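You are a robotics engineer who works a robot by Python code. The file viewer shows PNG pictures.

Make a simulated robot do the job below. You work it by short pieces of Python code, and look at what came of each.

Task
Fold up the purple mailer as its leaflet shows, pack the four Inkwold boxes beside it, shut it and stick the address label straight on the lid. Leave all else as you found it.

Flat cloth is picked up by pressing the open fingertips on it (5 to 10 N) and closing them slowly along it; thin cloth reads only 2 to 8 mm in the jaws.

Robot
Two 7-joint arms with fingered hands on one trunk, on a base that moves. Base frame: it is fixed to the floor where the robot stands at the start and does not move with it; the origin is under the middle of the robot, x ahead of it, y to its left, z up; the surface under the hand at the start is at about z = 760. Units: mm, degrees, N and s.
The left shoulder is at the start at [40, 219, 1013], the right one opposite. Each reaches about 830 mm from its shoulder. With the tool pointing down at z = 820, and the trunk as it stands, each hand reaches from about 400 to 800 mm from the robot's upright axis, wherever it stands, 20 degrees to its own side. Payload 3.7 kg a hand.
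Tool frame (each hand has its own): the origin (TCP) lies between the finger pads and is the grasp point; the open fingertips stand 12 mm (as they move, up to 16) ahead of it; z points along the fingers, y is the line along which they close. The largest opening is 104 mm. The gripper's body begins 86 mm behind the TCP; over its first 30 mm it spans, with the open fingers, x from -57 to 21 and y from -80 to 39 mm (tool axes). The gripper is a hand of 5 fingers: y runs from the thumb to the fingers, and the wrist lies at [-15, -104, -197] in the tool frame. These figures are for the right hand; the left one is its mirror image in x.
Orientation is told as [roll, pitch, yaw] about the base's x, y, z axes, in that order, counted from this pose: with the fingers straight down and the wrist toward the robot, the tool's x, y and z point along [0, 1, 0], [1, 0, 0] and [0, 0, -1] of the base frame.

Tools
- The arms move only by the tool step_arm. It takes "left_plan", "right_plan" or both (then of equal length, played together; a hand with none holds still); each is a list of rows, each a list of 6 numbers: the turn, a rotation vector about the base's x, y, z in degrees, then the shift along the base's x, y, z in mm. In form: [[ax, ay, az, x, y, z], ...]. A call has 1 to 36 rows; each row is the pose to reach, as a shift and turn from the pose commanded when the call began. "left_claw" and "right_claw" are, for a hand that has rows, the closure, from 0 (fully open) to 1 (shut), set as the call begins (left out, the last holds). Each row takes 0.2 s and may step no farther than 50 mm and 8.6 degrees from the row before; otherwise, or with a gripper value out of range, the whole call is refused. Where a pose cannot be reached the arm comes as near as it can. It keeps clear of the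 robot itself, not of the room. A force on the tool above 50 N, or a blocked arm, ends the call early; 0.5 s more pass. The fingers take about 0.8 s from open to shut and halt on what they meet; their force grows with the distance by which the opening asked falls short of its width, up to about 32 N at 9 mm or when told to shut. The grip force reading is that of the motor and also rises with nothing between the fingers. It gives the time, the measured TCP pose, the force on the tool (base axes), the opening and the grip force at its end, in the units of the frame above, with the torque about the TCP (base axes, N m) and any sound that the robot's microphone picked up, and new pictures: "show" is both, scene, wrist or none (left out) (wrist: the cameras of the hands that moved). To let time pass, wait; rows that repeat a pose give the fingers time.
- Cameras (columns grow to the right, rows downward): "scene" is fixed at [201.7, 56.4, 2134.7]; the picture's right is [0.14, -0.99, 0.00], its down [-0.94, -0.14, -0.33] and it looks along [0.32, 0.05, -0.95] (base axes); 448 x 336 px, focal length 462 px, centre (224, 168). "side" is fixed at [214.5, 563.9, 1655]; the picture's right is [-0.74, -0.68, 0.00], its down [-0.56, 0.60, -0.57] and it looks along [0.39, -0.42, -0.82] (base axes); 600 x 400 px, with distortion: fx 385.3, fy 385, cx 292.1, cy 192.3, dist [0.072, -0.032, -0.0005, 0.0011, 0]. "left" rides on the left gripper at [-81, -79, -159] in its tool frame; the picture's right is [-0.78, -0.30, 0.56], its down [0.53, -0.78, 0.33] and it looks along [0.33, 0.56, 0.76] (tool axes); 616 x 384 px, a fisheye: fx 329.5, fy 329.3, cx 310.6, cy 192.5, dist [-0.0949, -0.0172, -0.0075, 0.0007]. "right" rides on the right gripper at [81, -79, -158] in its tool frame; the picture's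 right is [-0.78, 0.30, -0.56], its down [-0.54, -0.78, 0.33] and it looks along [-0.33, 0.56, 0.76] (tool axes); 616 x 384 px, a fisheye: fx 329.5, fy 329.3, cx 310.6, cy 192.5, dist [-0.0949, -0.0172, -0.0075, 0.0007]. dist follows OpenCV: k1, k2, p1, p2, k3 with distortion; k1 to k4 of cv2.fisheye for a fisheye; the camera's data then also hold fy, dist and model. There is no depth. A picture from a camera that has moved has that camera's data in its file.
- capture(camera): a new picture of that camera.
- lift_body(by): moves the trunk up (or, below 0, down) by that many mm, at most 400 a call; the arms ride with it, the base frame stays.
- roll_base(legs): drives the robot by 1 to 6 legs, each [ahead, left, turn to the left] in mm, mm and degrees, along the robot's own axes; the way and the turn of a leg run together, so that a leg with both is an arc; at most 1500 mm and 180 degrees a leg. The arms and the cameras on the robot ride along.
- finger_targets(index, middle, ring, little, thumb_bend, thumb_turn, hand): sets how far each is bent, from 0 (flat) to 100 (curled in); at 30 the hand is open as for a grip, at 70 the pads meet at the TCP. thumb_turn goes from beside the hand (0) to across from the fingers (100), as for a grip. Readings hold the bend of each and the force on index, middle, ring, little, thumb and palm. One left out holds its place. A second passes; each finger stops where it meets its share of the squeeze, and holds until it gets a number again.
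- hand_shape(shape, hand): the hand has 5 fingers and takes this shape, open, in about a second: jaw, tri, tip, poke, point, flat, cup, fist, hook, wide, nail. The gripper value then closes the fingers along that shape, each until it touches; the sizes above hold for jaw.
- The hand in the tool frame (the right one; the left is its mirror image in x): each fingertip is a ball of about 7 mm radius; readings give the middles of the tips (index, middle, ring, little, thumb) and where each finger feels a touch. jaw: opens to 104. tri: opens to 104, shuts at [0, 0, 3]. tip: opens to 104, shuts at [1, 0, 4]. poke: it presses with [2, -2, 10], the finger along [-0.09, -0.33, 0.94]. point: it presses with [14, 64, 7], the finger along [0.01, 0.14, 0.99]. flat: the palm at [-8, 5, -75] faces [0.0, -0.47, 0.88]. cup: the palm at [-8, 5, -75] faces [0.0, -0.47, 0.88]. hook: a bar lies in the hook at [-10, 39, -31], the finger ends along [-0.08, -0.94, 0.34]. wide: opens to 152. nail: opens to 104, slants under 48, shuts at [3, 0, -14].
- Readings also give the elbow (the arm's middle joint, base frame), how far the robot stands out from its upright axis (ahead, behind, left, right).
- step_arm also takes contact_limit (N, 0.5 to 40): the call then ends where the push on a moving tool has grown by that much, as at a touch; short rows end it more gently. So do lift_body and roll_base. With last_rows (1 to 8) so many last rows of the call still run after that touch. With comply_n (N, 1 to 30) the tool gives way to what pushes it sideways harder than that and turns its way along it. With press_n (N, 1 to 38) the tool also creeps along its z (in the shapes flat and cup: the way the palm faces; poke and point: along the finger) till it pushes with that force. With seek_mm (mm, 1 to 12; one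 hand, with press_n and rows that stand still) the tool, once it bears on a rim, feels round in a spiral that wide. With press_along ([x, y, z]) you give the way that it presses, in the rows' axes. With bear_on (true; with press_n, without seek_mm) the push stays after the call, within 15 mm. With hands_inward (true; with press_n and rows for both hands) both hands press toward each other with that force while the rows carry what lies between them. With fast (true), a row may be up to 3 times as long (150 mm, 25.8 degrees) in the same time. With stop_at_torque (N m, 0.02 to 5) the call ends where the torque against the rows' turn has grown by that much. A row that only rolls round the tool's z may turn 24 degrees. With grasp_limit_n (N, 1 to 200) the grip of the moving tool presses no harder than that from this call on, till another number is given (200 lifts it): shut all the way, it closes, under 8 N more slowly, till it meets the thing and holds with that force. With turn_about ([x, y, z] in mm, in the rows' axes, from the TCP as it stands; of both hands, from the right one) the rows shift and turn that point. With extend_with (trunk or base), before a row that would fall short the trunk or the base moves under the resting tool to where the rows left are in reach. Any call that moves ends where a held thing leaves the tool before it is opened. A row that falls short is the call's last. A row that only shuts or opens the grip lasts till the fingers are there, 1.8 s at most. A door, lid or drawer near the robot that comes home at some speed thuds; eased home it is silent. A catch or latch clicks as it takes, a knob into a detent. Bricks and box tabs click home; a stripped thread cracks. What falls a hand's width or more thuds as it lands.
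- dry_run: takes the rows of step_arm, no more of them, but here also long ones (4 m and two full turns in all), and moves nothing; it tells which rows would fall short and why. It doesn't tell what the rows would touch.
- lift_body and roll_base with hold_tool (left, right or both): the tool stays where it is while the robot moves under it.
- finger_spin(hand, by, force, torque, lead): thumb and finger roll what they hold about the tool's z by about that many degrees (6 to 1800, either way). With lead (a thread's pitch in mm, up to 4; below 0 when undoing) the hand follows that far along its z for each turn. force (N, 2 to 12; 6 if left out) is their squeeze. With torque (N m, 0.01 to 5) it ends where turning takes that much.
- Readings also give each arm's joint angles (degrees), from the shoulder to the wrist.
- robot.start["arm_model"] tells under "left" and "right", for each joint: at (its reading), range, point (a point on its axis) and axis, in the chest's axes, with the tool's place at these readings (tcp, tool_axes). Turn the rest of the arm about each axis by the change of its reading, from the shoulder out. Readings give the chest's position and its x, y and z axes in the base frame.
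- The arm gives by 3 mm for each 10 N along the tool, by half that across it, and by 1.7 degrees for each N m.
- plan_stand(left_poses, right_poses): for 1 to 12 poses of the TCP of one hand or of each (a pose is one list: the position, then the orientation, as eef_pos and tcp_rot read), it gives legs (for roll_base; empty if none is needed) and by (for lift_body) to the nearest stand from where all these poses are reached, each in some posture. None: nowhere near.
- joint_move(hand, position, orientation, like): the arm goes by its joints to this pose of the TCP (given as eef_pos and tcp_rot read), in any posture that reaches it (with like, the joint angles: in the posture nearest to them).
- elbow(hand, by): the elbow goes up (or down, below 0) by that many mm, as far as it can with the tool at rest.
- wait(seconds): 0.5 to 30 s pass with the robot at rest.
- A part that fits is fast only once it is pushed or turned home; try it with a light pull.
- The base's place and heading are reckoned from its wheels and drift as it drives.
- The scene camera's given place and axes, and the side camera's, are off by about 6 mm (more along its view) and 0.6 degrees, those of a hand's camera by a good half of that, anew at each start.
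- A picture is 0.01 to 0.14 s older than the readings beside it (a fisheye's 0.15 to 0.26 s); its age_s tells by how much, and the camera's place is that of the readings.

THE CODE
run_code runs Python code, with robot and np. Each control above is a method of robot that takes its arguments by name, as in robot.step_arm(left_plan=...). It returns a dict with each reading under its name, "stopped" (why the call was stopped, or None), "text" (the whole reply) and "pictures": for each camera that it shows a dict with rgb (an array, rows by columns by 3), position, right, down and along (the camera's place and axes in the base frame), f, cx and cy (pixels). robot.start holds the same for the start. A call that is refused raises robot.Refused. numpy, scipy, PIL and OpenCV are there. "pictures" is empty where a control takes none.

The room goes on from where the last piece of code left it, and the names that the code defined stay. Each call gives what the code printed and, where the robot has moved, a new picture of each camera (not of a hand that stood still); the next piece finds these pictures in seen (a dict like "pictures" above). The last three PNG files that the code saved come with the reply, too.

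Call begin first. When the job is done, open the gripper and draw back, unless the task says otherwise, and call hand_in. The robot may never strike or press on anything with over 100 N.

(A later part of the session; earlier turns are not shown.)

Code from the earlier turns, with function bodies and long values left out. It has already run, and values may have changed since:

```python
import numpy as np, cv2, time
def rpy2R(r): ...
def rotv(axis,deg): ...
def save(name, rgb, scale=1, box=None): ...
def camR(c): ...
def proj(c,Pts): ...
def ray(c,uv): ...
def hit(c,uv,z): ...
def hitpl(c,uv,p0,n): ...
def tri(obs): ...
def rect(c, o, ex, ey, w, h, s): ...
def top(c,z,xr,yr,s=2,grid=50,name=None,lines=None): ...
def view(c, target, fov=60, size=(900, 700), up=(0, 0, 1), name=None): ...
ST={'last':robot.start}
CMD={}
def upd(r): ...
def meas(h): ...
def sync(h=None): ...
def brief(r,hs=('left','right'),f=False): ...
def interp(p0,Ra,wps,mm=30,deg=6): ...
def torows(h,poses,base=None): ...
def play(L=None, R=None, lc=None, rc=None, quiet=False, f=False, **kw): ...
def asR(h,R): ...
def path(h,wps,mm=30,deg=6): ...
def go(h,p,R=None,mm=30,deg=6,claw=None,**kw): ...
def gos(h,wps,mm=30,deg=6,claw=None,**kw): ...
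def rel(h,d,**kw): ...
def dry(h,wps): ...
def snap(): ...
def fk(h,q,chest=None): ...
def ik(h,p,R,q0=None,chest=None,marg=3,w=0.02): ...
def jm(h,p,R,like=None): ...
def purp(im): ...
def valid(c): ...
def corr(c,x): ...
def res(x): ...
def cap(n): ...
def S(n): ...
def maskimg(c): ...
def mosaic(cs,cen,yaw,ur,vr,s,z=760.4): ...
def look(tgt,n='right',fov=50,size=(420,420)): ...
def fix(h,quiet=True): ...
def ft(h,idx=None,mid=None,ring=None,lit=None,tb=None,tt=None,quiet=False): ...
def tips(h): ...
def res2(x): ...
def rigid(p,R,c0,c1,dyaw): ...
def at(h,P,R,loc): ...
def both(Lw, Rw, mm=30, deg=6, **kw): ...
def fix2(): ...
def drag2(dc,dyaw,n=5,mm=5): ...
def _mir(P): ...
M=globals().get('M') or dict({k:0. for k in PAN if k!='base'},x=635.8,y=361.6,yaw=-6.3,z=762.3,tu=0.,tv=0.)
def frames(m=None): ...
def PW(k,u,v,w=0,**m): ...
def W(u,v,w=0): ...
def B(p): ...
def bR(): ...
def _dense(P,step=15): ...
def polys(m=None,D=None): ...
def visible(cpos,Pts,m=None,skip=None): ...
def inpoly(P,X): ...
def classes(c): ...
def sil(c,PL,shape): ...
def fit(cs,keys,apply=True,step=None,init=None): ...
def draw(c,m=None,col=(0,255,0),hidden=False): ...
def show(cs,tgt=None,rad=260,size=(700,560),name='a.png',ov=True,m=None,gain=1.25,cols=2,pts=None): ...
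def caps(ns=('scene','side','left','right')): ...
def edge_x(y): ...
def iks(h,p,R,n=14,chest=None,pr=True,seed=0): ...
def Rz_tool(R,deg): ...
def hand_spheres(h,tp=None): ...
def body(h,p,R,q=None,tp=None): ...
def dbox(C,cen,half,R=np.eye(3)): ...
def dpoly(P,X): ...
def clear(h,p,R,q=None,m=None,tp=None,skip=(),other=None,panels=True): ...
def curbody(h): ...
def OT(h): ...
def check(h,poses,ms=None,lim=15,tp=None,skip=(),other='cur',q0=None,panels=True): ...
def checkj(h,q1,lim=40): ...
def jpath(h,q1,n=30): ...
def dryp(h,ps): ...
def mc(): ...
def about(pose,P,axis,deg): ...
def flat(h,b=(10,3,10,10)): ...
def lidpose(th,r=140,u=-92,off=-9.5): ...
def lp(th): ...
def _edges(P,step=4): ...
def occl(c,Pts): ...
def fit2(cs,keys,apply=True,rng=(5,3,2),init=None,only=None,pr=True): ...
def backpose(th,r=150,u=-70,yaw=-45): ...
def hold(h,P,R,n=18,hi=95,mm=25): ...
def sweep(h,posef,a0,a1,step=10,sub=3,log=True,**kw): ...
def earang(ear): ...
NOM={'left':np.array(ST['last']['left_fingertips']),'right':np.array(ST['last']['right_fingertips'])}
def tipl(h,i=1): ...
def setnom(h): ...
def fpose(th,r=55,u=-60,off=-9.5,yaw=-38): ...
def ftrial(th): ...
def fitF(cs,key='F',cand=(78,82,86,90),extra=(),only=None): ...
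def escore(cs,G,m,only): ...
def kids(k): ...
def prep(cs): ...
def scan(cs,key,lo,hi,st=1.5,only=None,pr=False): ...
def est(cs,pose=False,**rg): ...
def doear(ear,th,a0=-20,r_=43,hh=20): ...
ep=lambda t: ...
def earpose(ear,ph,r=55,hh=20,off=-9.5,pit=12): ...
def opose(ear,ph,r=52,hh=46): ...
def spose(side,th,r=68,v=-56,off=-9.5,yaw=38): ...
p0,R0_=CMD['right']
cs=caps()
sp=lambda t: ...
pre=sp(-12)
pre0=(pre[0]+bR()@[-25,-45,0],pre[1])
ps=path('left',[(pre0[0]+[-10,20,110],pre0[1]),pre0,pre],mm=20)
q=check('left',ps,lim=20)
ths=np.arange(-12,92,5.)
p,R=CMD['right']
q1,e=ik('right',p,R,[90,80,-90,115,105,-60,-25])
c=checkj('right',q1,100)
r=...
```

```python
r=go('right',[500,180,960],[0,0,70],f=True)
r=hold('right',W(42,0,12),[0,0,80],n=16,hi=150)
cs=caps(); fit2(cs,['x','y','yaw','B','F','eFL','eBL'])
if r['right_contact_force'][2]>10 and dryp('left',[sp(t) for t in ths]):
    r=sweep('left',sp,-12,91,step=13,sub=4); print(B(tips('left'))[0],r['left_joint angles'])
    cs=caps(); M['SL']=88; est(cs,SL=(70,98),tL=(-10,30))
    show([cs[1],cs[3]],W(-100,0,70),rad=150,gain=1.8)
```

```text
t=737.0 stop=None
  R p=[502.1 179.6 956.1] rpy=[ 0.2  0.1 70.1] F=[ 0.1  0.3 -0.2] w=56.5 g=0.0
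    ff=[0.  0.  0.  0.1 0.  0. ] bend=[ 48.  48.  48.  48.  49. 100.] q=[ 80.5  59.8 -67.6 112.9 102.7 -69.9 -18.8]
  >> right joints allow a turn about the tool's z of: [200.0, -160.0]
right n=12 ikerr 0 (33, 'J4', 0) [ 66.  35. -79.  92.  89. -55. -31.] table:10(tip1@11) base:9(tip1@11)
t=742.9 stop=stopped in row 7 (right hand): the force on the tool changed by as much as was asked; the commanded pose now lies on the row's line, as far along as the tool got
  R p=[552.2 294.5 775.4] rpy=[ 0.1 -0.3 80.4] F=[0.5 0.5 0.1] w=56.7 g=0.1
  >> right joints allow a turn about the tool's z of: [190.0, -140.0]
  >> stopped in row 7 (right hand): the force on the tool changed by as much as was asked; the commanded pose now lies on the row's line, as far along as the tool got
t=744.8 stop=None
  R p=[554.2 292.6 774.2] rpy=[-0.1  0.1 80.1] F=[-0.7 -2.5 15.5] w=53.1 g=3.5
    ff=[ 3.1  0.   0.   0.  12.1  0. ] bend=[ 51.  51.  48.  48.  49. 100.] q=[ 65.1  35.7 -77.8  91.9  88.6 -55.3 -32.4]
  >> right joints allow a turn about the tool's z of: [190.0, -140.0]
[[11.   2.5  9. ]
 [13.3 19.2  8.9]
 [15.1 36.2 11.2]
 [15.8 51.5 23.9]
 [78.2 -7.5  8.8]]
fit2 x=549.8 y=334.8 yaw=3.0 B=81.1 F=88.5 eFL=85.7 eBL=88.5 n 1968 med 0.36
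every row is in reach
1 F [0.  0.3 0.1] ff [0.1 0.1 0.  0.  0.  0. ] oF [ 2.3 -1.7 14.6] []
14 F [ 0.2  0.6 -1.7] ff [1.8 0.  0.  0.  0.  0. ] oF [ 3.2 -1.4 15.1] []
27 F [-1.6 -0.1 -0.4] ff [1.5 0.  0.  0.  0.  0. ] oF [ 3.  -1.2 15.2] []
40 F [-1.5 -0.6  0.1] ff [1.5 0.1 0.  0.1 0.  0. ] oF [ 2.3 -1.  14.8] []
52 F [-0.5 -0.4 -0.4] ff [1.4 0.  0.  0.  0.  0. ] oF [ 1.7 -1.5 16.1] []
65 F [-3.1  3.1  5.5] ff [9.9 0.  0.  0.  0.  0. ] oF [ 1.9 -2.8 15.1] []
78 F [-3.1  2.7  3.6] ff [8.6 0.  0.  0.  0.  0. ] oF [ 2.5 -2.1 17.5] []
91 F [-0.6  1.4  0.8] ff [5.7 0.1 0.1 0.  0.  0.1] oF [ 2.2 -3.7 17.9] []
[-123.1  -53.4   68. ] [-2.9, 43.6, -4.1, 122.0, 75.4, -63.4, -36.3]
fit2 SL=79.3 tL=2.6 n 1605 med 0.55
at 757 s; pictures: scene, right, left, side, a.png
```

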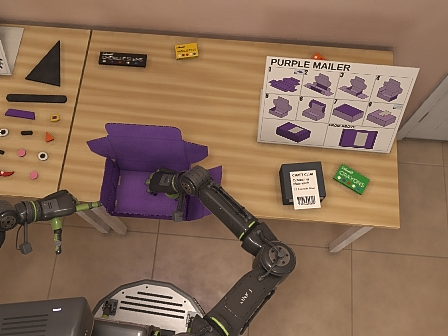

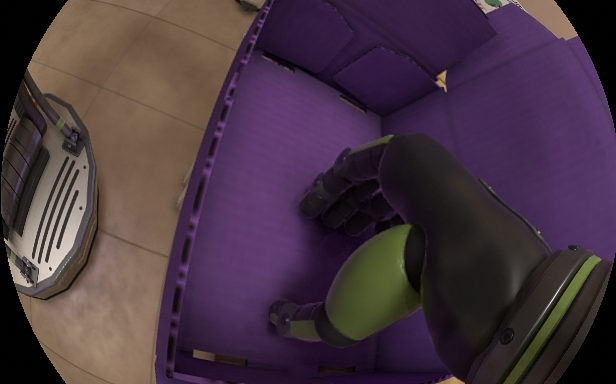

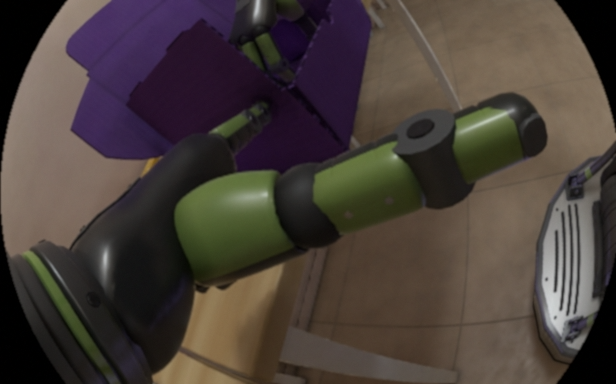

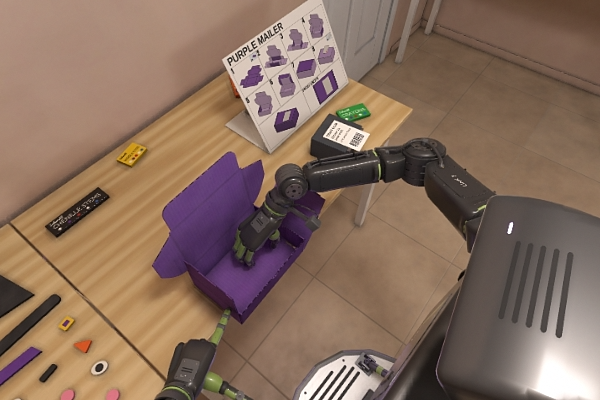

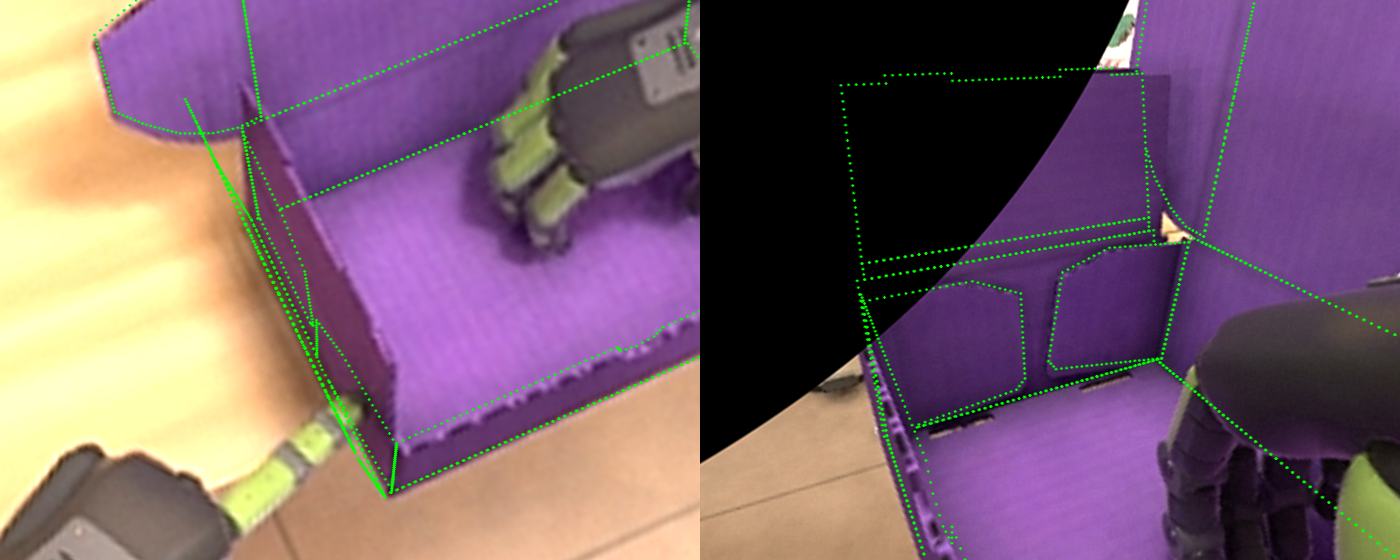

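```python
M.update(SL=90,tL=3); fit2(cs,['x','y','yaw','SL','tL','F','B'],rng=(4,3,2))
r=play(L=[sp(t) for t in np.linspace(86,38,12)],quiet=True)
p0,R0_=CMD['left']
r=gos('left',[(p0+bR()@[-40,-50,20],R0_),([430,680,900],[0,-5,-62])],f=True)
M.update(SL=52,tL=0)
upd(robot.hand_shape(shape='jaw',hand='left')); upd(robot.hand_shape(shape='jaw',hand='left'))
ft('left',26,26,26,26,58,100,quiet=True); ft('left',26,26,26,26,58,100); setnom('left')
cs=caps(); fit(cs,['SL']); fit2(cs,['x','y','yaw','SL','F','B','eFL','eBL','fL'])
show([cs[2],cs[3]],W(-100,0,70),rad=150,gain=1.5)
```

```text
fit2 x=549.5 y=335.1 yaw=4.1 SL=89.1 tL=2.5(?2) F=86.8 B=81.3 n 1902 med 0.31
t=762.5 stop=None
  L p=[431.4 682.  897.7] rpy=[ -0.1  -5.1 -61.9] F=[ 0.   0.8 -0.1] w=168.4 g=0.1
    ff=[0.  0.  0.  0.  0.  0.1] bend=[  0. 100. 100. 100.   0.   3.] q=[-23.4  75.9  30.3 118.1 109.2 -69.6 -42.9]
  >> left joints allow a turn about the tool's z of: [160.0, -70.0]
left [28.0, 26.0, 26.0, 30.0, 58.0, 100.0] [[-6.0, 59.8, 2.2], [10.3, 66.0, 3.5], [27.9, 65.5, -1.9], [43.3, 57.1, -19.4], [-0.3, -25.2, 3.0]] [0.0, 0.0, 0.0, 0.1, 0.0, 0.0] None
left [28.0, 26.0, 26.0, 30.0, 58.0, 100.0] [[-6.0, 59.8, 2.2], [10.3, 66.0, 3.5], [27.9, 65.5, -1.9], [43.3, 57.1, -19.4], [-0.3, -25.2, 3.0]]
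fit {'SL': 54.0} 31247
fit2 x=550.0 y=334.8 yaw=3.9 SL=54.0 F=86.7 B=81.3 eFL=84.5 eBL=91.5(?2) fL=9.5 n 2327 med 0.32
at 767 s; pictures: scene, left, side, a.png
```

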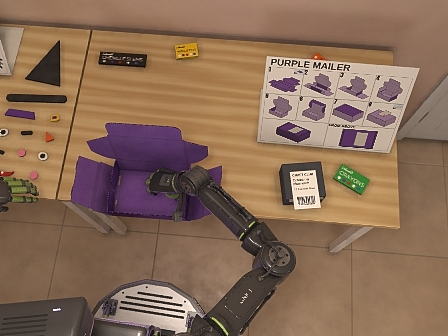

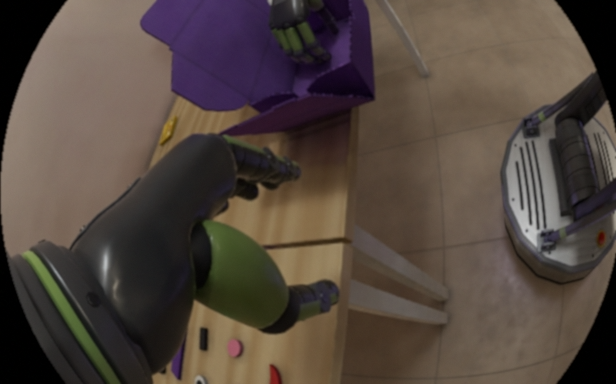

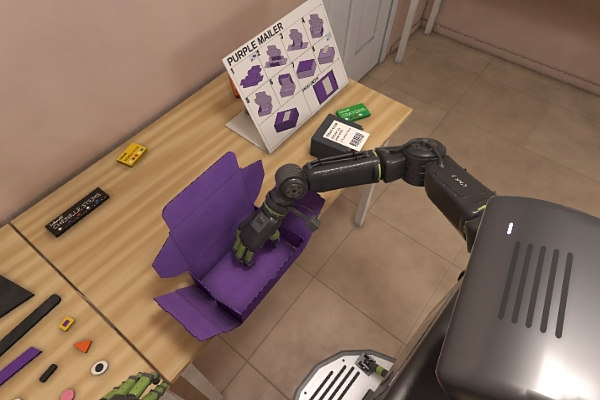

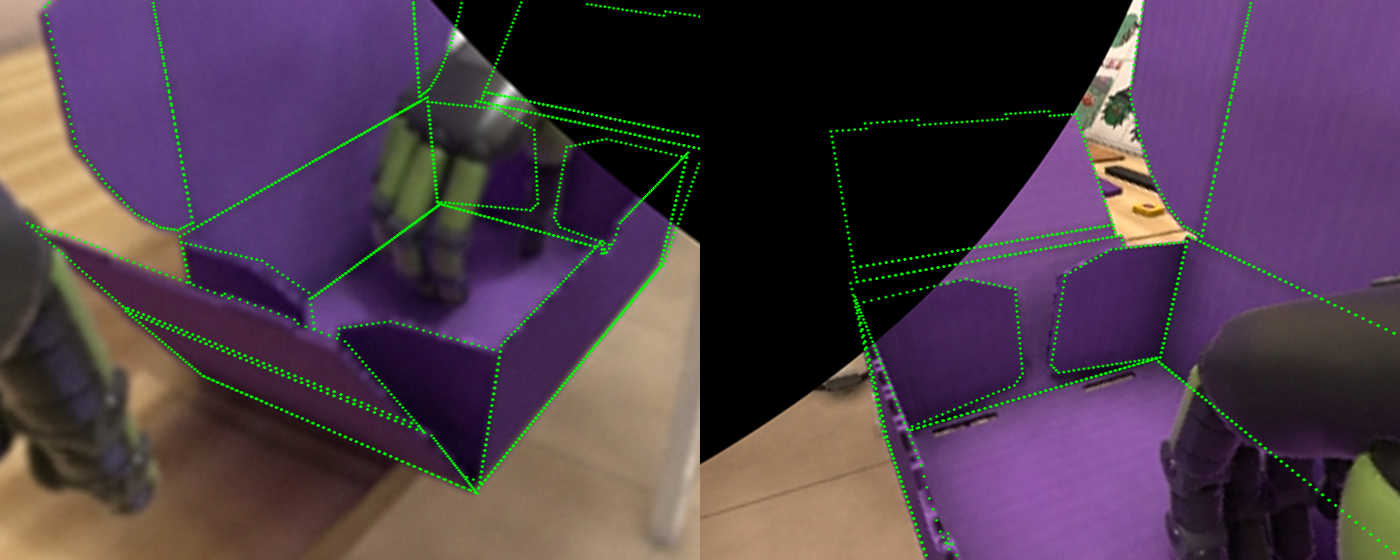

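```python
p,R=CMD['left']
q1,e=ik('left',p,R,[75,85,-65,118,110,-65,-45]); print(q1,e)
if checkj('left',q1,100)>30: r=jm('left',p,R,like=q1)
YT=25.
def yf2b(y): return float(np.interp(y,[-11,7.5,20.5,33.5,46.5,59.3,65.5,75],[80,70,60,50,40,30,25,20]))
def rollpose(side,S=90,ph=0,rho=54,v0=-14,yf=None):
    h='left' if side=='L' else 'right'; su=-1 if h=='left' else 1
    m={'S'+side:S,'t'+side:ph/2,'i'+side:ph/2,'z':762.3}
    T=B(PW('i'+side,su*(197+rho),v0,-9.5,**m)); tu,tw=su*T[0],T[2]
    if ph<=80:
        D=65+YT; pit=np.interp(S,[50,90],[-47,-38]) if S<90 else np.interp(ph,[0,55,80],[-38,-36,-np.degrees(np.arccos(min((126.5-60.9)/D,1)))])
    else:
        wt=np.interp(ph,[80,100,120,140,180],[35.5,42,42,38,30]); D=np.hypot(126.5-tu,tw-wt); pit=-np.degrees(np.arctan2(tw-wt,126.5-tu))
    y=D-YT
    R=rpy2R([0,pit,M['yaw']+su*90])
    pth=W(su*tu,v0,tw)-R@np.array([0,y,3.])
    return pth,R,y,pit
def rp(side,S,ph,**k): return rollpose(side,S,ph,**k)[:2]
for ph in (0,40,80,100,120,140,160,175):
    p,R,y,pit=rollpose('L',90,ph,rho=np.interp(ph,[120,175],[54,42])); tp=NOM['left'].copy(); tp[:3,1]=y; tp[3,1]=min(57,y+5)
    q,e=ik('left',p,R)
    c=clear('left',p,R,q,m=dict(SL=90,tL=ph/2,iL=ph/2),tp=tp,other=curbody('right'))
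    print(ph,B(p),'y=%.0f pit=%.0f'%(y,pit),np.round(q),round(e),{k:(round(v[0]),v[1]) for k,v in c.items() if v[0]<18})
pre=rp('L',44,0)
ps=path('left',[(pre[0]+bR()@[-30,-20,40],pre[1]),pre]); q=check('left',ps,lim=30)
Ss=np.arange(44,91,4.); check('left',[rp('L',s,0) for s in Ss],ms=[dict(SL=max(s,54)) for s in Ss],q0=q,lim=30)
dryp('left',ps+[rp('L',90,ph) for ph in (0,40,80,120,160)])
```

```text
[ 69.7  96.2 -74.1 118.5 121.  -54.7 -50.2] 0.004770863798683737
joint path iL:43(tip1@10)
t=770.5 stop=None
  L p=[431.  681.5 898.4] rpy=[  0.2  -5.1 -62.1] F=[ 0.7 -0.3 -0.7] w=72.1 g=0.1
    ff=[0. 0. 0. 0. 0. 0.] bend=[ 27.  26.  26.  28.  58. 100.] q=[ 58.8  97.2 -62.8 118.8 122.7 -54.3 -50.8]
0 [-179.6  -14.    96.3] y=65 pit=-38 [ 45.  59. -55.  92. 143. -59. -86.] 0 {'iL': (1, 'tip1')}
40 [-141.2  -14.    90.8] y=65 pit=-37 [ 47.  55. -57.  94. 138. -54. -81.] 0 {'iL': (1, 'tip1')}
80 [-110.4  -14.    54.8] y=65 pit=-43 [ 39.  48. -54.  89. 141. -54. -90.] 0 {'eFL': (-2, 'tip4'), 'SL': (1, 'tip4'), 'iL': (1, 'tip1')}
100 [-105.6  -14.    56. ] y=53 pit=-27 [ 53.  50. -66.  96. 124. -49. -69.] 0 {'eFL': (-2, 'tip4'), 'SL': (1, 'tip4'), 'iL': (1, 'tip1')}
120 [-102.8  -14.    50.6] y=44 pit=-13 [ 63.  48. -74.  98. 108. -51. -51.] 0 {'eFL': (-2, 'tip4'), 'SL': (1, 'tip4'), 'tL': (17, 'th'), 'iL': (1, 'tip1')}
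140 [-101.9  -14.    43.5] y=31 pit=-6 [ 66.  45. -77.  99. 101. -55. -43.] 0 {'eFL': (-2, 'tip4'), 'SL': (1, 'tip4'), 'tL': (17, 'th'), 'iL': (1, 'tip1')}
160 [-101.6  -14.    37.6] y=16 pit=-1 [ 68.  43. -78.  98.  97. -57. -39.] 0 {'eFL': (-2, 'tip4'), 'SL': (1, 'tip4'), 'tL': (16, 'th'), 'iL': (1, 'tip1')}
175 [-101.7  -14.    35.1] y=5 pit=-3 [ 67.  43. -78.  98.  97. -56. -40.] 0 {'eFL': (-2, 'tip4'), 'eBL': (8, 'tip2'), 'SL': (1, 'tip4'), 'tL': (18, 'th'), 'iL': (1, 'tip1')}
left n=11 ikerr 0 (3, 'J5', 6) [  38.   58.  -54.   70.  157.  -78. -107.] table:14(tip4@10) iL:23(tip1@10)
left n=12 ikerr 0 (7, 'J5', 2) [ 47.  60. -58.  91. 146. -59. -88.] table:14(tip4@0) iL:-0(tip1@8)
every row is in reach
at 771 s; pictures: scene, side
```

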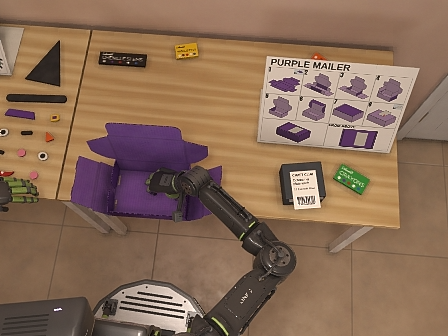

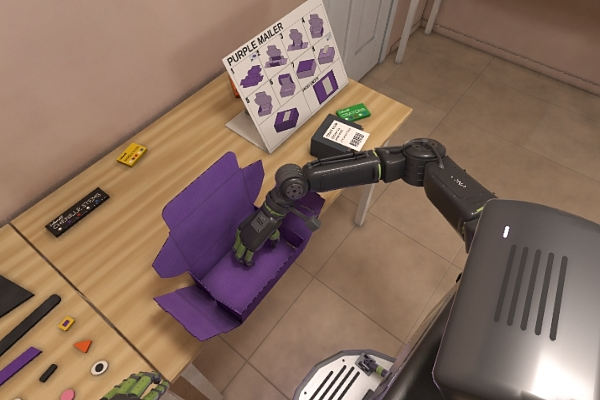

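```python
r=play(L=ps,quiet=True); r=fix('left'); brief(r,['left'],True)
r=sweep('left',lambda s: rp('L',s,0),44,90,step=15,sub=4)
r=sweep('left',lambda ph: rp('L',90,ph),0,45,step=9,sub=3); print(B(tips('left')))
cs=caps(); M.update(SL=91,tL=20,iL=20); fit(cs,['tL'],step=(4,2)); fit2(cs,['x','y','yaw','SL','tL','iL','F','B'])
show([cs[2],cs[3]],W(-100,0,70),rad=120,gain=1.7)
```

```text
t=774.1 stop=None
  L p=[516.3 599.3 804.4] rpy=[ -0.3 -47.1 -85.7] F=[ 0.2 -0.4 -0.2] w=73.0 g=0.1
    ff=[0.  0.1 0.  0.  0.  0. ] bend=[ 27.  26.  26.  28.  58. 100.] q=[  32.5   56.7  -44.7   71.6  152.1  -78.3 -103.6]
  >> left joints allow a turn about the tool's z of: [90.0, -70.0]
59 F [0.4 1.  0.1] ff [0.  0.2 0.  0.  0.  0. ] oF [ 1.  -1.1 15.7] []
75 F [-0.7 -0.7 -0.7] ff [0.1 0.4 0.1 0.  0.1 0.1] oF [ 0.9 -0.5 17. ] []
90 F [-0.2 -0.6 -0.8] ff [0.  0.5 0.1 0.  0.  0. ] oF [ 1.7 -0.7 15.7] []
9 F [-0.3  0.3  0.8] ff [0.  0.7 0.  0.  0.  0.1] oF [ 0.9 -1.  15.5] []
18 F [-1.1  0.6  0.1] ff [0.  1.1 0.  0.1 0.  0.1] oF [ 0.7 -1.6 15.2] []
27 F [-0.7 -1.2  0.3] ff [0.1 1.4 0.  0.  0.  0. ] oF [ 1.1 -1.6 15.3] []
36 F [-2.1 -1.1  0.5] ff [0.  1.8 0.  0.  0.  0.1] oF [ 1.2 -1.2 16.3] []
45 F [-2.   0.3  0.7] ff [0.  2.1 0.1 0.  0.  0.1] oF [ 1.3 -0.4 15.5] []
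[[ -85.   -23.2  127.8]
 [ -81.9   -8.7  124.8]
 [ -83.5   11.9  132.6]
 [-100.1   27.6  143.1]
 [-154.2  -16.2   74.4]]
fit {'tL': 20} 29027
fit2 x=550.9 y=337.3 yaw=3.9 SL=91.8 tL=36.8(?7) iL=4.8(?7) F=86.1 B=81.7 n 2056 med 0.32
at 783 s; pictures: scene, left, side, a.png
```

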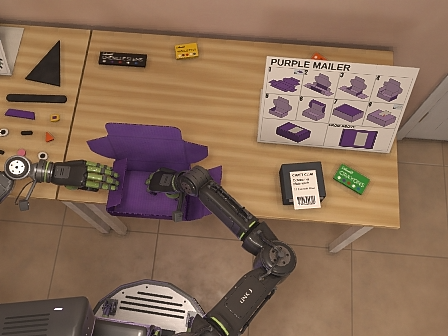

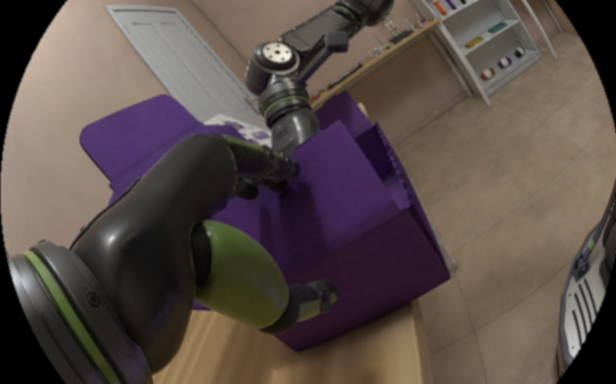

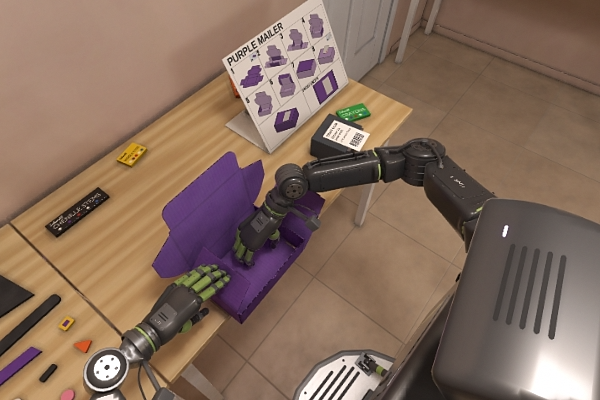

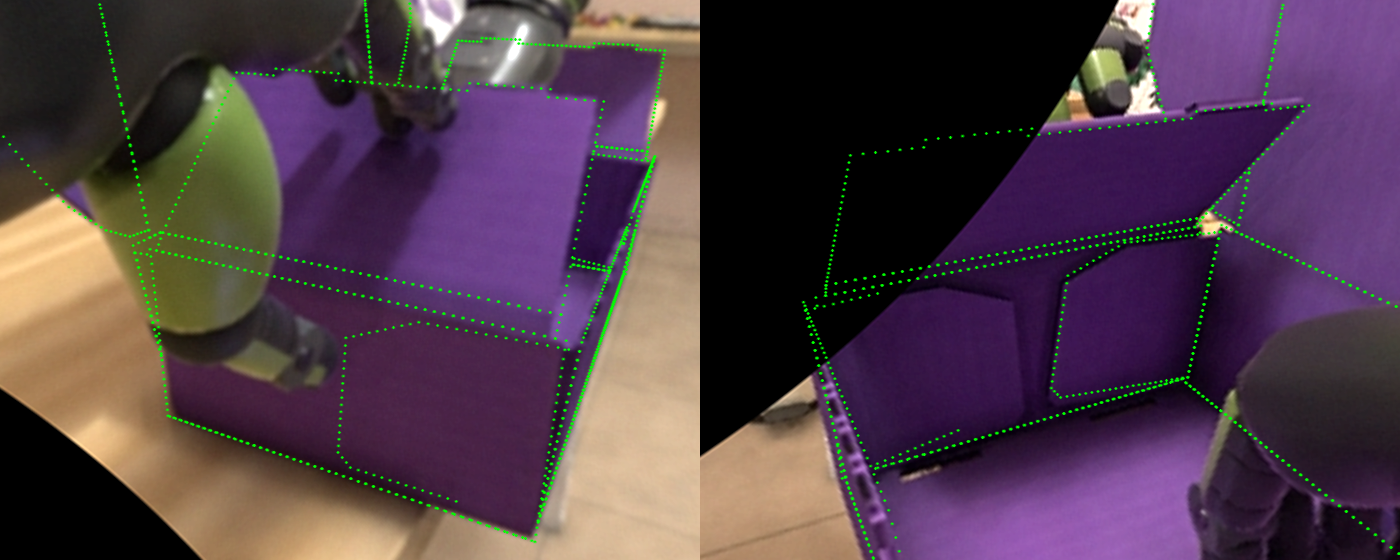

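```python
M.update(x=550.3,y=335.5,yaw=3.9,eFL=90,eBL=90)
r=sweep('left',lambda ph: rp('L',90,ph),45,80,step=9,sub=3); print(B(tips('left'))[[1,4]])
def rollstep(side,ph,**kw):
    h='left' if side=='L' else 'right'
    p,R,y,pit=rollpose(side,90,ph,rho=np.interp(ph,[120,175],[54,42]),**kw)
    r=go(h,p,R,mm=4,deg=2,quiet=True)
    if r['stopped']: r=go(h,p,R,mm=4,deg=2,quiet=True)
    b=yf2b(y); r=ft(h,b,b,b,min(b,30),quiet=True)
    T=B(tips(h)); print(ph,'b=%.0f'%b,np.array(r[h+'_bend']),'ff',np.array(r[h+'_finger forces']),'F',np.array(r[h+'_contact_force'])@bR(),'mid',T[1],'th',T[4],r['stopped'],[l for l in r['text'].split('\n') if 'sound' in l or 'click' in l or 'heard' in l])
    return r
for ph in (88,96,104,112,120): r=rollstep('L',ph)
cs=caps(); M.update(SL=90,tL=60,iL=58); fit2(cs,['SL','tL','iL','F','B'])
show([cs[2],cs[3]],W(-100,0,50),rad=120,gain=1.7)
```

```text
54 F [-2.6 -0.   1.8] ff [0.  2.1 0.1 0.  0.1 0. ] oF [ 0.6 -0.2 16. ] []
62 F [-0.9  0.5  1. ] ff [0.  1.8 0.1 0.  0.  0. ] oF [ 0.6 -0.6 16.7] []
71 F [-2.7 -0.5  1.6] ff [0.1 1.8 0.  0.1 0.  0. ] oF [ 0.4 -0.4 15.9] []
80 F [-1.6 -0.9  0.4] ff [0.1 1.7 0.  0.  0.  0. ] oF [ 1.1 -0.2 16.6] []
[[ -57.4   -6.3   97. ]
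 [-125.4  -14.4   37.3]]
88 b=29 [ 30.  28.  29.  32.  58. 100.] ff [1.1 0.7 0.1 0.1 0.  0.1] F [-0.7 -0.6  0.7] mid [-54.9  -4.9  92.9] th [-124.7  -14.1   41.5] None []
96 b=33 [ 29.  27.  32.  30.  50. 100.] ff [0.7 0.  0.4 0.  0.3 0. ] F [-0.1 -0.3  1. ] mid [-47.5  -3.7  89.7] th [-124.5  -14.3   44. ] None []
104 b=36 [ 37.  36.  36.  30.  48. 100.] ff [1.2 0.2 0.  0.1 0.4 0. ] F [ 0.6 -0.   1.9] mid [-53.9  -3.8  74.6] th [-124.4  -15.5   44.5] None []
t=797.2 stop=stopped in row 3 (left hand): the held thing left the tool; the commanded pose is now the measured one
  L p=[528.2 437.6 817.6] rpy=[ -0.1 -19.5 -86.1] F=[ 0.6 -1.5  1.3] w=60.6 g=0.8
  >> left joints allow a turn about the tool's z of: [140.0, -190.0]
  >> stopped in row 3 (left hand): the held thing left the tool; the commanded pose is now the measured one
112 b=39 [ 38.  38.  39.  30.  56. 100.] ff [0.9 0.3 0.  0.  0.4 0. ] F [-0.6  0.5  1. ] mid [-55.7  -3.3  65.2] th [-123.1  -13.1   43.7] None []
120 b=42 [ 41.  43.  42.  30.  56. 100.] ff [0.  1.4 0.1 0.  1.1 0. ] F [ 0.7 -1.   1.3] mid [-59.   -3.9  53.6] th [-123.4  -17.8   41.5] None []
fit2 SL=89.4 tL=67.0(?7) iL=54.2(?8) F=86.6 B=83.6 n 1807 med 0.32
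at 802 s; pictures: scene, left, side, a.png
```

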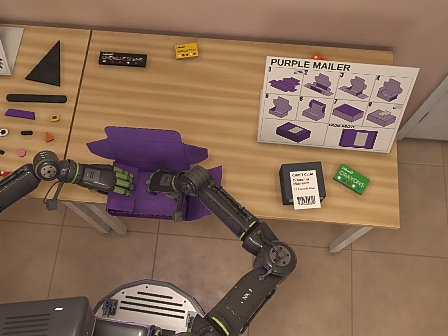

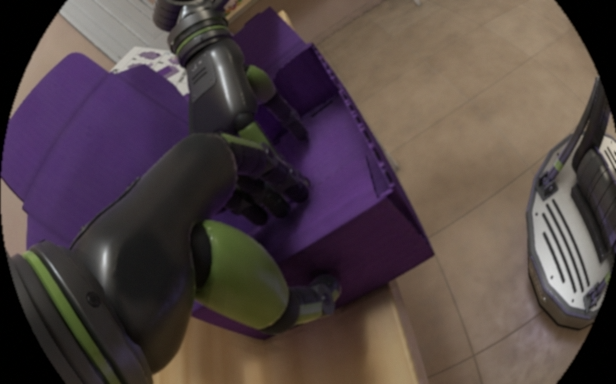

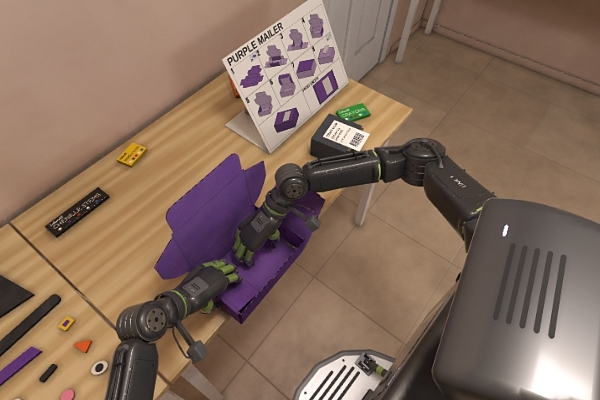

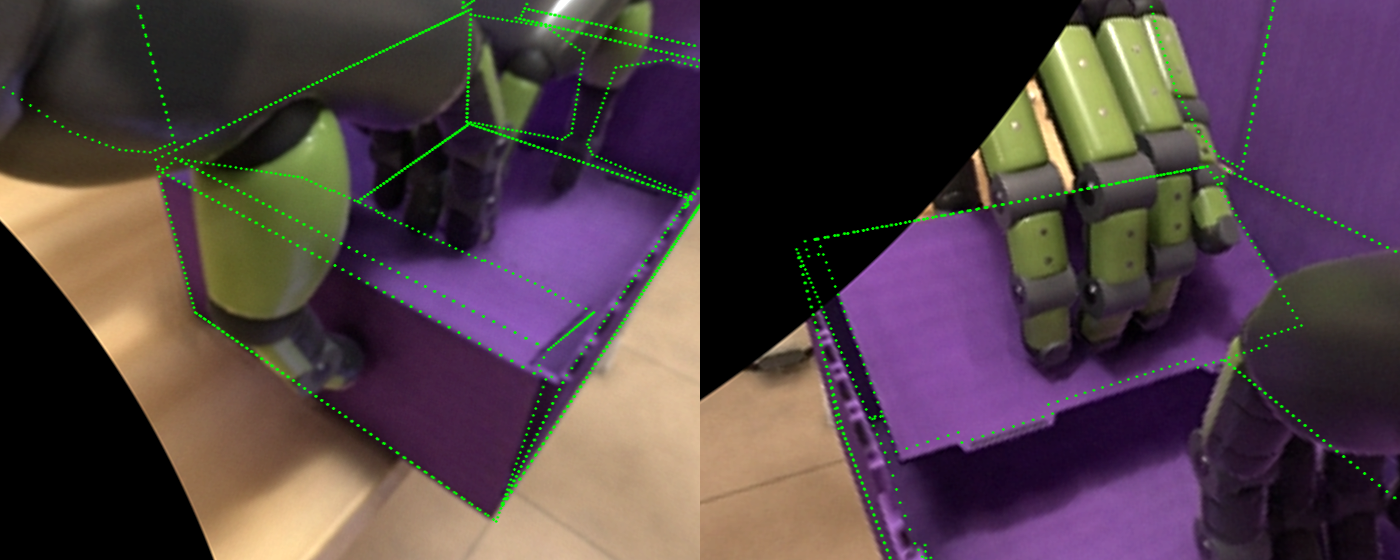

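```python
for ph in (128,136,144,152,159,165): r=rollstep('L',ph)
cs=caps(); M.update(SL=90,tL=84,iL=80); fit2(cs,['SL','tL','iL','F','B'])
show([cs[2],cs[3]],W(-100,0,40),rad=110,gain=1.9,ov=False)
```

```text
128 b=46 [ 46.  46.  45.  30.  57. 100.] ff [0.6 1.  0.  0.1 1.3 0.1] F [0.6 0.7 1. ] mid [-61.6  -5.3  48.6] th [-123.   -18.    40.3] None []
136 b=50 [ 51.  53.  50.  30.  56. 100.] ff [0.  1.7 0.1 0.  1.4 0.1] F [-1.3 -0.5  1.4] mid [-70.9  -2.1  45. ] th [-123.2  -11.6   39.4] None []
144 b=54 [ 53.  55.  54.  30.  56. 100.] ff [0.1 1.8 0.  0.1 1.1 0. ] F [ 0.3 -0.3  1. ] mid [-75.7  -3.3  39.9] th [-124.2  -17.4   38. ] None []
152 b=59 [ 59.  65.  59.  30.  57. 100.] ff [0.  2.3 0.  0.1 1.5 0. ] F [ 0.9 -0.5  0.7] mid [-83.6  -2.3  39.5] th [-124.1  -13.2   35.9] None []
159 b=63 [ 66.  64.  63.  30.  57. 100.] ff [2.  0.  0.  0.  0.4 0.1] F [ 1.9  0.2 -0.2] mid [-82.5  -4.8  35.7] th [-123.3  -13.7   34. ] None []
165 b=66 [ 67.  66.  66.  30.  58. 100.] ff [3.7 1.  0.  0.  0.8 0. ] F [4.  1.2 0.6] mid [-88.   -3.1  31.9] th [-124.1  -15.2   32.4] None []
fit2 SL=89.0 tL=90.2(?4) iL=62.1(?4) F=86.6 B=84.4 n 1679 med 0.38
at 813 s; pictures: scene, left, side, a.png
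```

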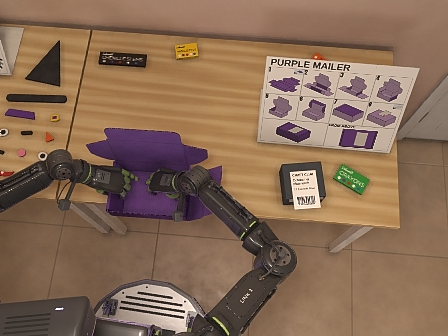

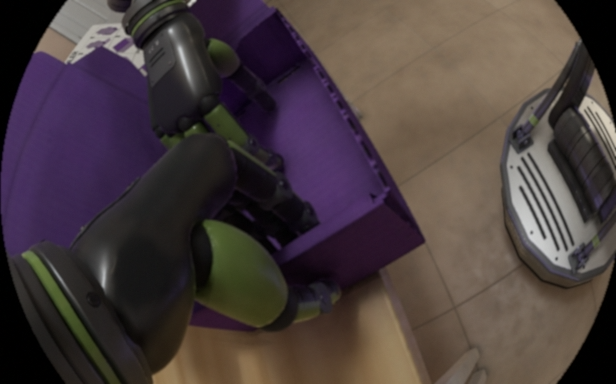

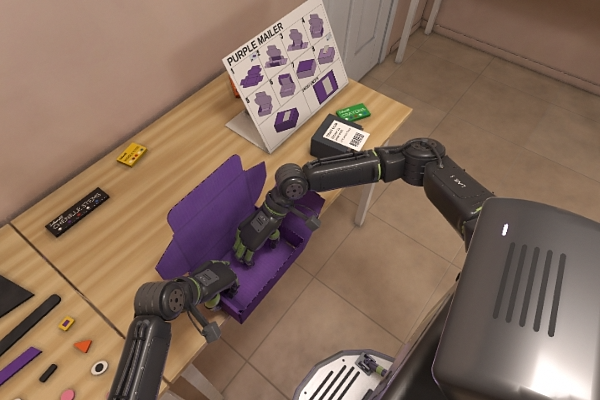

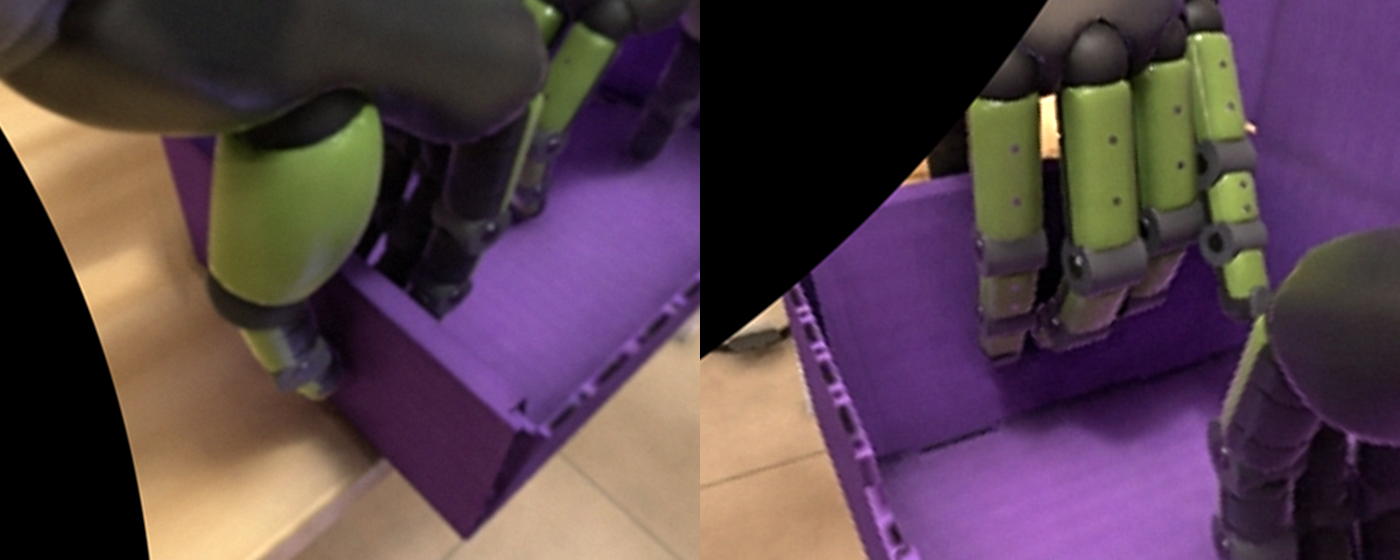

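```python
def extra(r):
    known=('time','left','right','trunk travel','robot x','stands out','chest','at ')
    return [l for l in r['text'].split('\n') if l.strip() and not l.startswith(known)]
HEARD=[]
def upd(r):
    ST['last']=r
    e=[l for l in extra(r) if not l.startswith('stopped in row')]
    if e: print('  !!',r['time'],e); HEARD.append((r['time'],e))
    return r
for ph in (170,175,180): r=rollstep('L',ph)
cs=caps()
show([cs[2],cs[3]],W(-100,0,40),rad=110,gain=1.9,ov=False)
```

```text
170 b=69 [ 67.  67.  69.  30.  58. 100.] ff [2.  1.5 0.5 0.  1.  0. ] F [2.4 1.1 1.7] mid [-88.8  -3.5  30.8] th [-124.   -13.6   31.5] None []
175 b=72 [ 72.  73.  73.  30.  56. 100.] ff [5.3 5.5 2.6 0.1 6.5 0. ] F [ 7.2 -0.7  2.3] mid [-97.3  -3.1  35.2] th [-129.2  -15.2   29.9] None []
180 b=74 [ 72.  72.  73.  30.  59. 100.] ff [5.3 4.  0.2 0.1 4.3 0. ] F [ 3.8 -1.3  6.3] mid [-97.7  -4.3  36.4] th [-129.   -15.2   31. ] None []
at 817 s; pictures: scene, left, side, a.png
```

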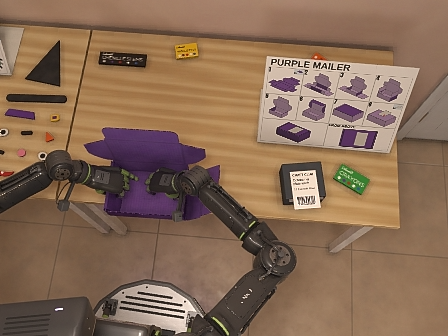

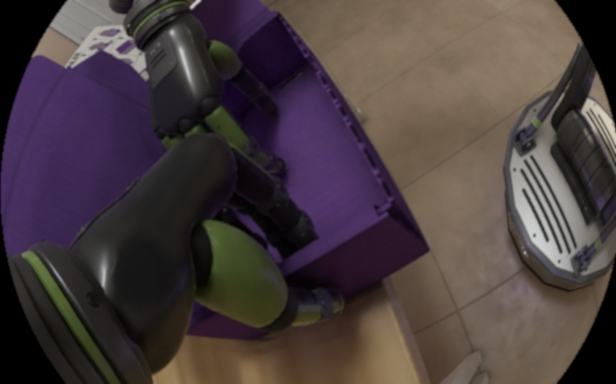

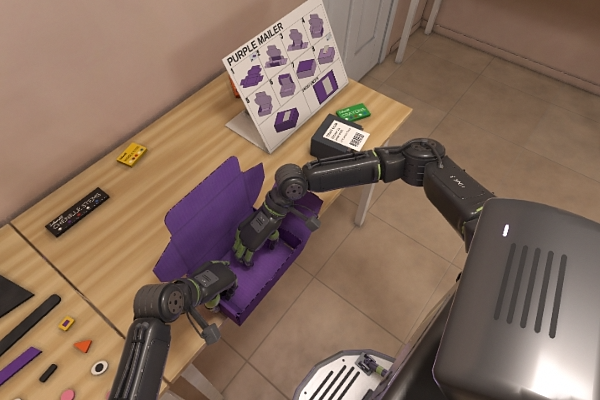

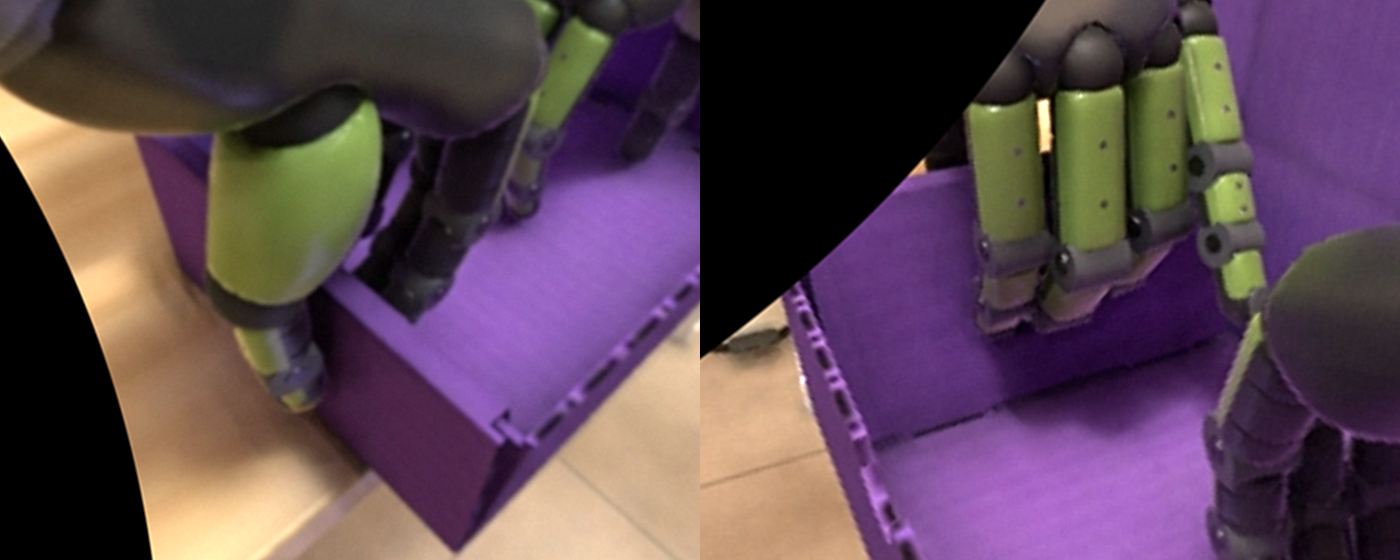

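```python
fit2(cs,['x','y','yaw','SL','F','B'],only=['base','SL','F','B','lid','fL','fR','tuck','SR','iR'])
print(B(CMD['left'][0]))
tgt=W(-112,-14,27); Rr=rpy2R([0,0,M['yaw']-90])
r=go('left',tgt,Rr,mm=3,deg=1,claw=0.78,grasp_limit_n=12,f=True); print(B(tips('left')))
for cl,gl in ((0.9,12),(1.0,20),(1.0,30)):
    r=play(L=[CMD['left']]*4,lc=cl,grasp_limit_n=gl,f=True); print(B(tips('left'))[[1,4]])
    if r['left_gripper_width']<9.5: break
cs=caps()
show([cs[2],cs[3]],W(-100,0,40),rad=110,gain=1.9,ov=False)
```

```text
fit2 x=549.9 y=342.2 yaw=4.2 SL=95.9 F=86.9 B=84.3 n 1412 med 0.33
[-95.  -13.6  34. ]
t=819.4 stop=None
  L p=[527.3 448.2 790.6] rpy=[  0.3  -0.6 -85.8] F=[ 1.  -7.7  3. ] w=24.3 g=0.1
    ff=[3.3 3.7 1.1 0.  0.  0.1] bend=[ 59.  59.  60.  52.  62. 100.] q=[ 60.4  43.6 -69.1  99.6  91.6 -62.1 -39. ]
  >> left joints allow a turn about the tool's z of: [150.0, -180.0]
[[ -86.9  -21.5   24.9]
 [ -86.2   -3.4   23.8]
 [ -87.5   12.2   29. ]
 [ -74.5   28.    40.3]
 [-127.9  -14.7   25. ]]
t=820.7 stop=None
  L p=[527.2 448.6 790.2] rpy=[  0.3  -0.7 -86. ] F=[ 0.4 -6.4  3.1] w=21.1 g=11.6
    ff=[8.2 5.2 2.2 0.4 8.8 0. ] bend=[ 59.  59.  61.  65.  63. 100.] q=[ 60.4  43.6 -69.1  99.5  91.8 -62.1 -39.4]
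  >> left joints allow a turn about the tool's z of: [150.0, -180.0]
[[ -86.3   -3.4   24.6]
 [-122.1  -14.9   25.8]]
t=821.8 stop=None
  L p=[527.9 449.2 791.1] rpy=[  0.4  -0.6 -86. ] F=[ 2.1 -4.6  1.7] w=19.4 g=20.5
    ff=[10.6  5.3  3.3  1.3 15.5  0. ] bend=[ 61.  61.  62.  66.  64. 100.] q=[ 60.3  43.7 -69.1  99.5  91.7 -62.1 -39.5]
  >> left joints allow a turn about the tool's z of: [150.0, -180.0]
[[ -89.9   -2.8   26.6]
 [-121.1  -13.6   26.7]]
t=823.0 stop=None
  L p=[527.8 453.7 787.8] rpy=[ -0.1   0.2 -85.9] F=[0.8 0.6 0.4] w=11.2 g=29.2
    ff=[12.6  5.9  1.5  2.  23.1  0. ] bend=[ 67.  67.  67.  68.  67. 100.] q=[ 60.6  43.6 -69.4  99.3  91.6 -62.9 -39.1]
  >> left joints allow a turn about the tool's z of: [150.0, -180.0]
[[-100.8   -2.3   22.1]
 [-119.   -13.9   24.8]]
at 823 s; pictures: scene, left, side, a.png
```

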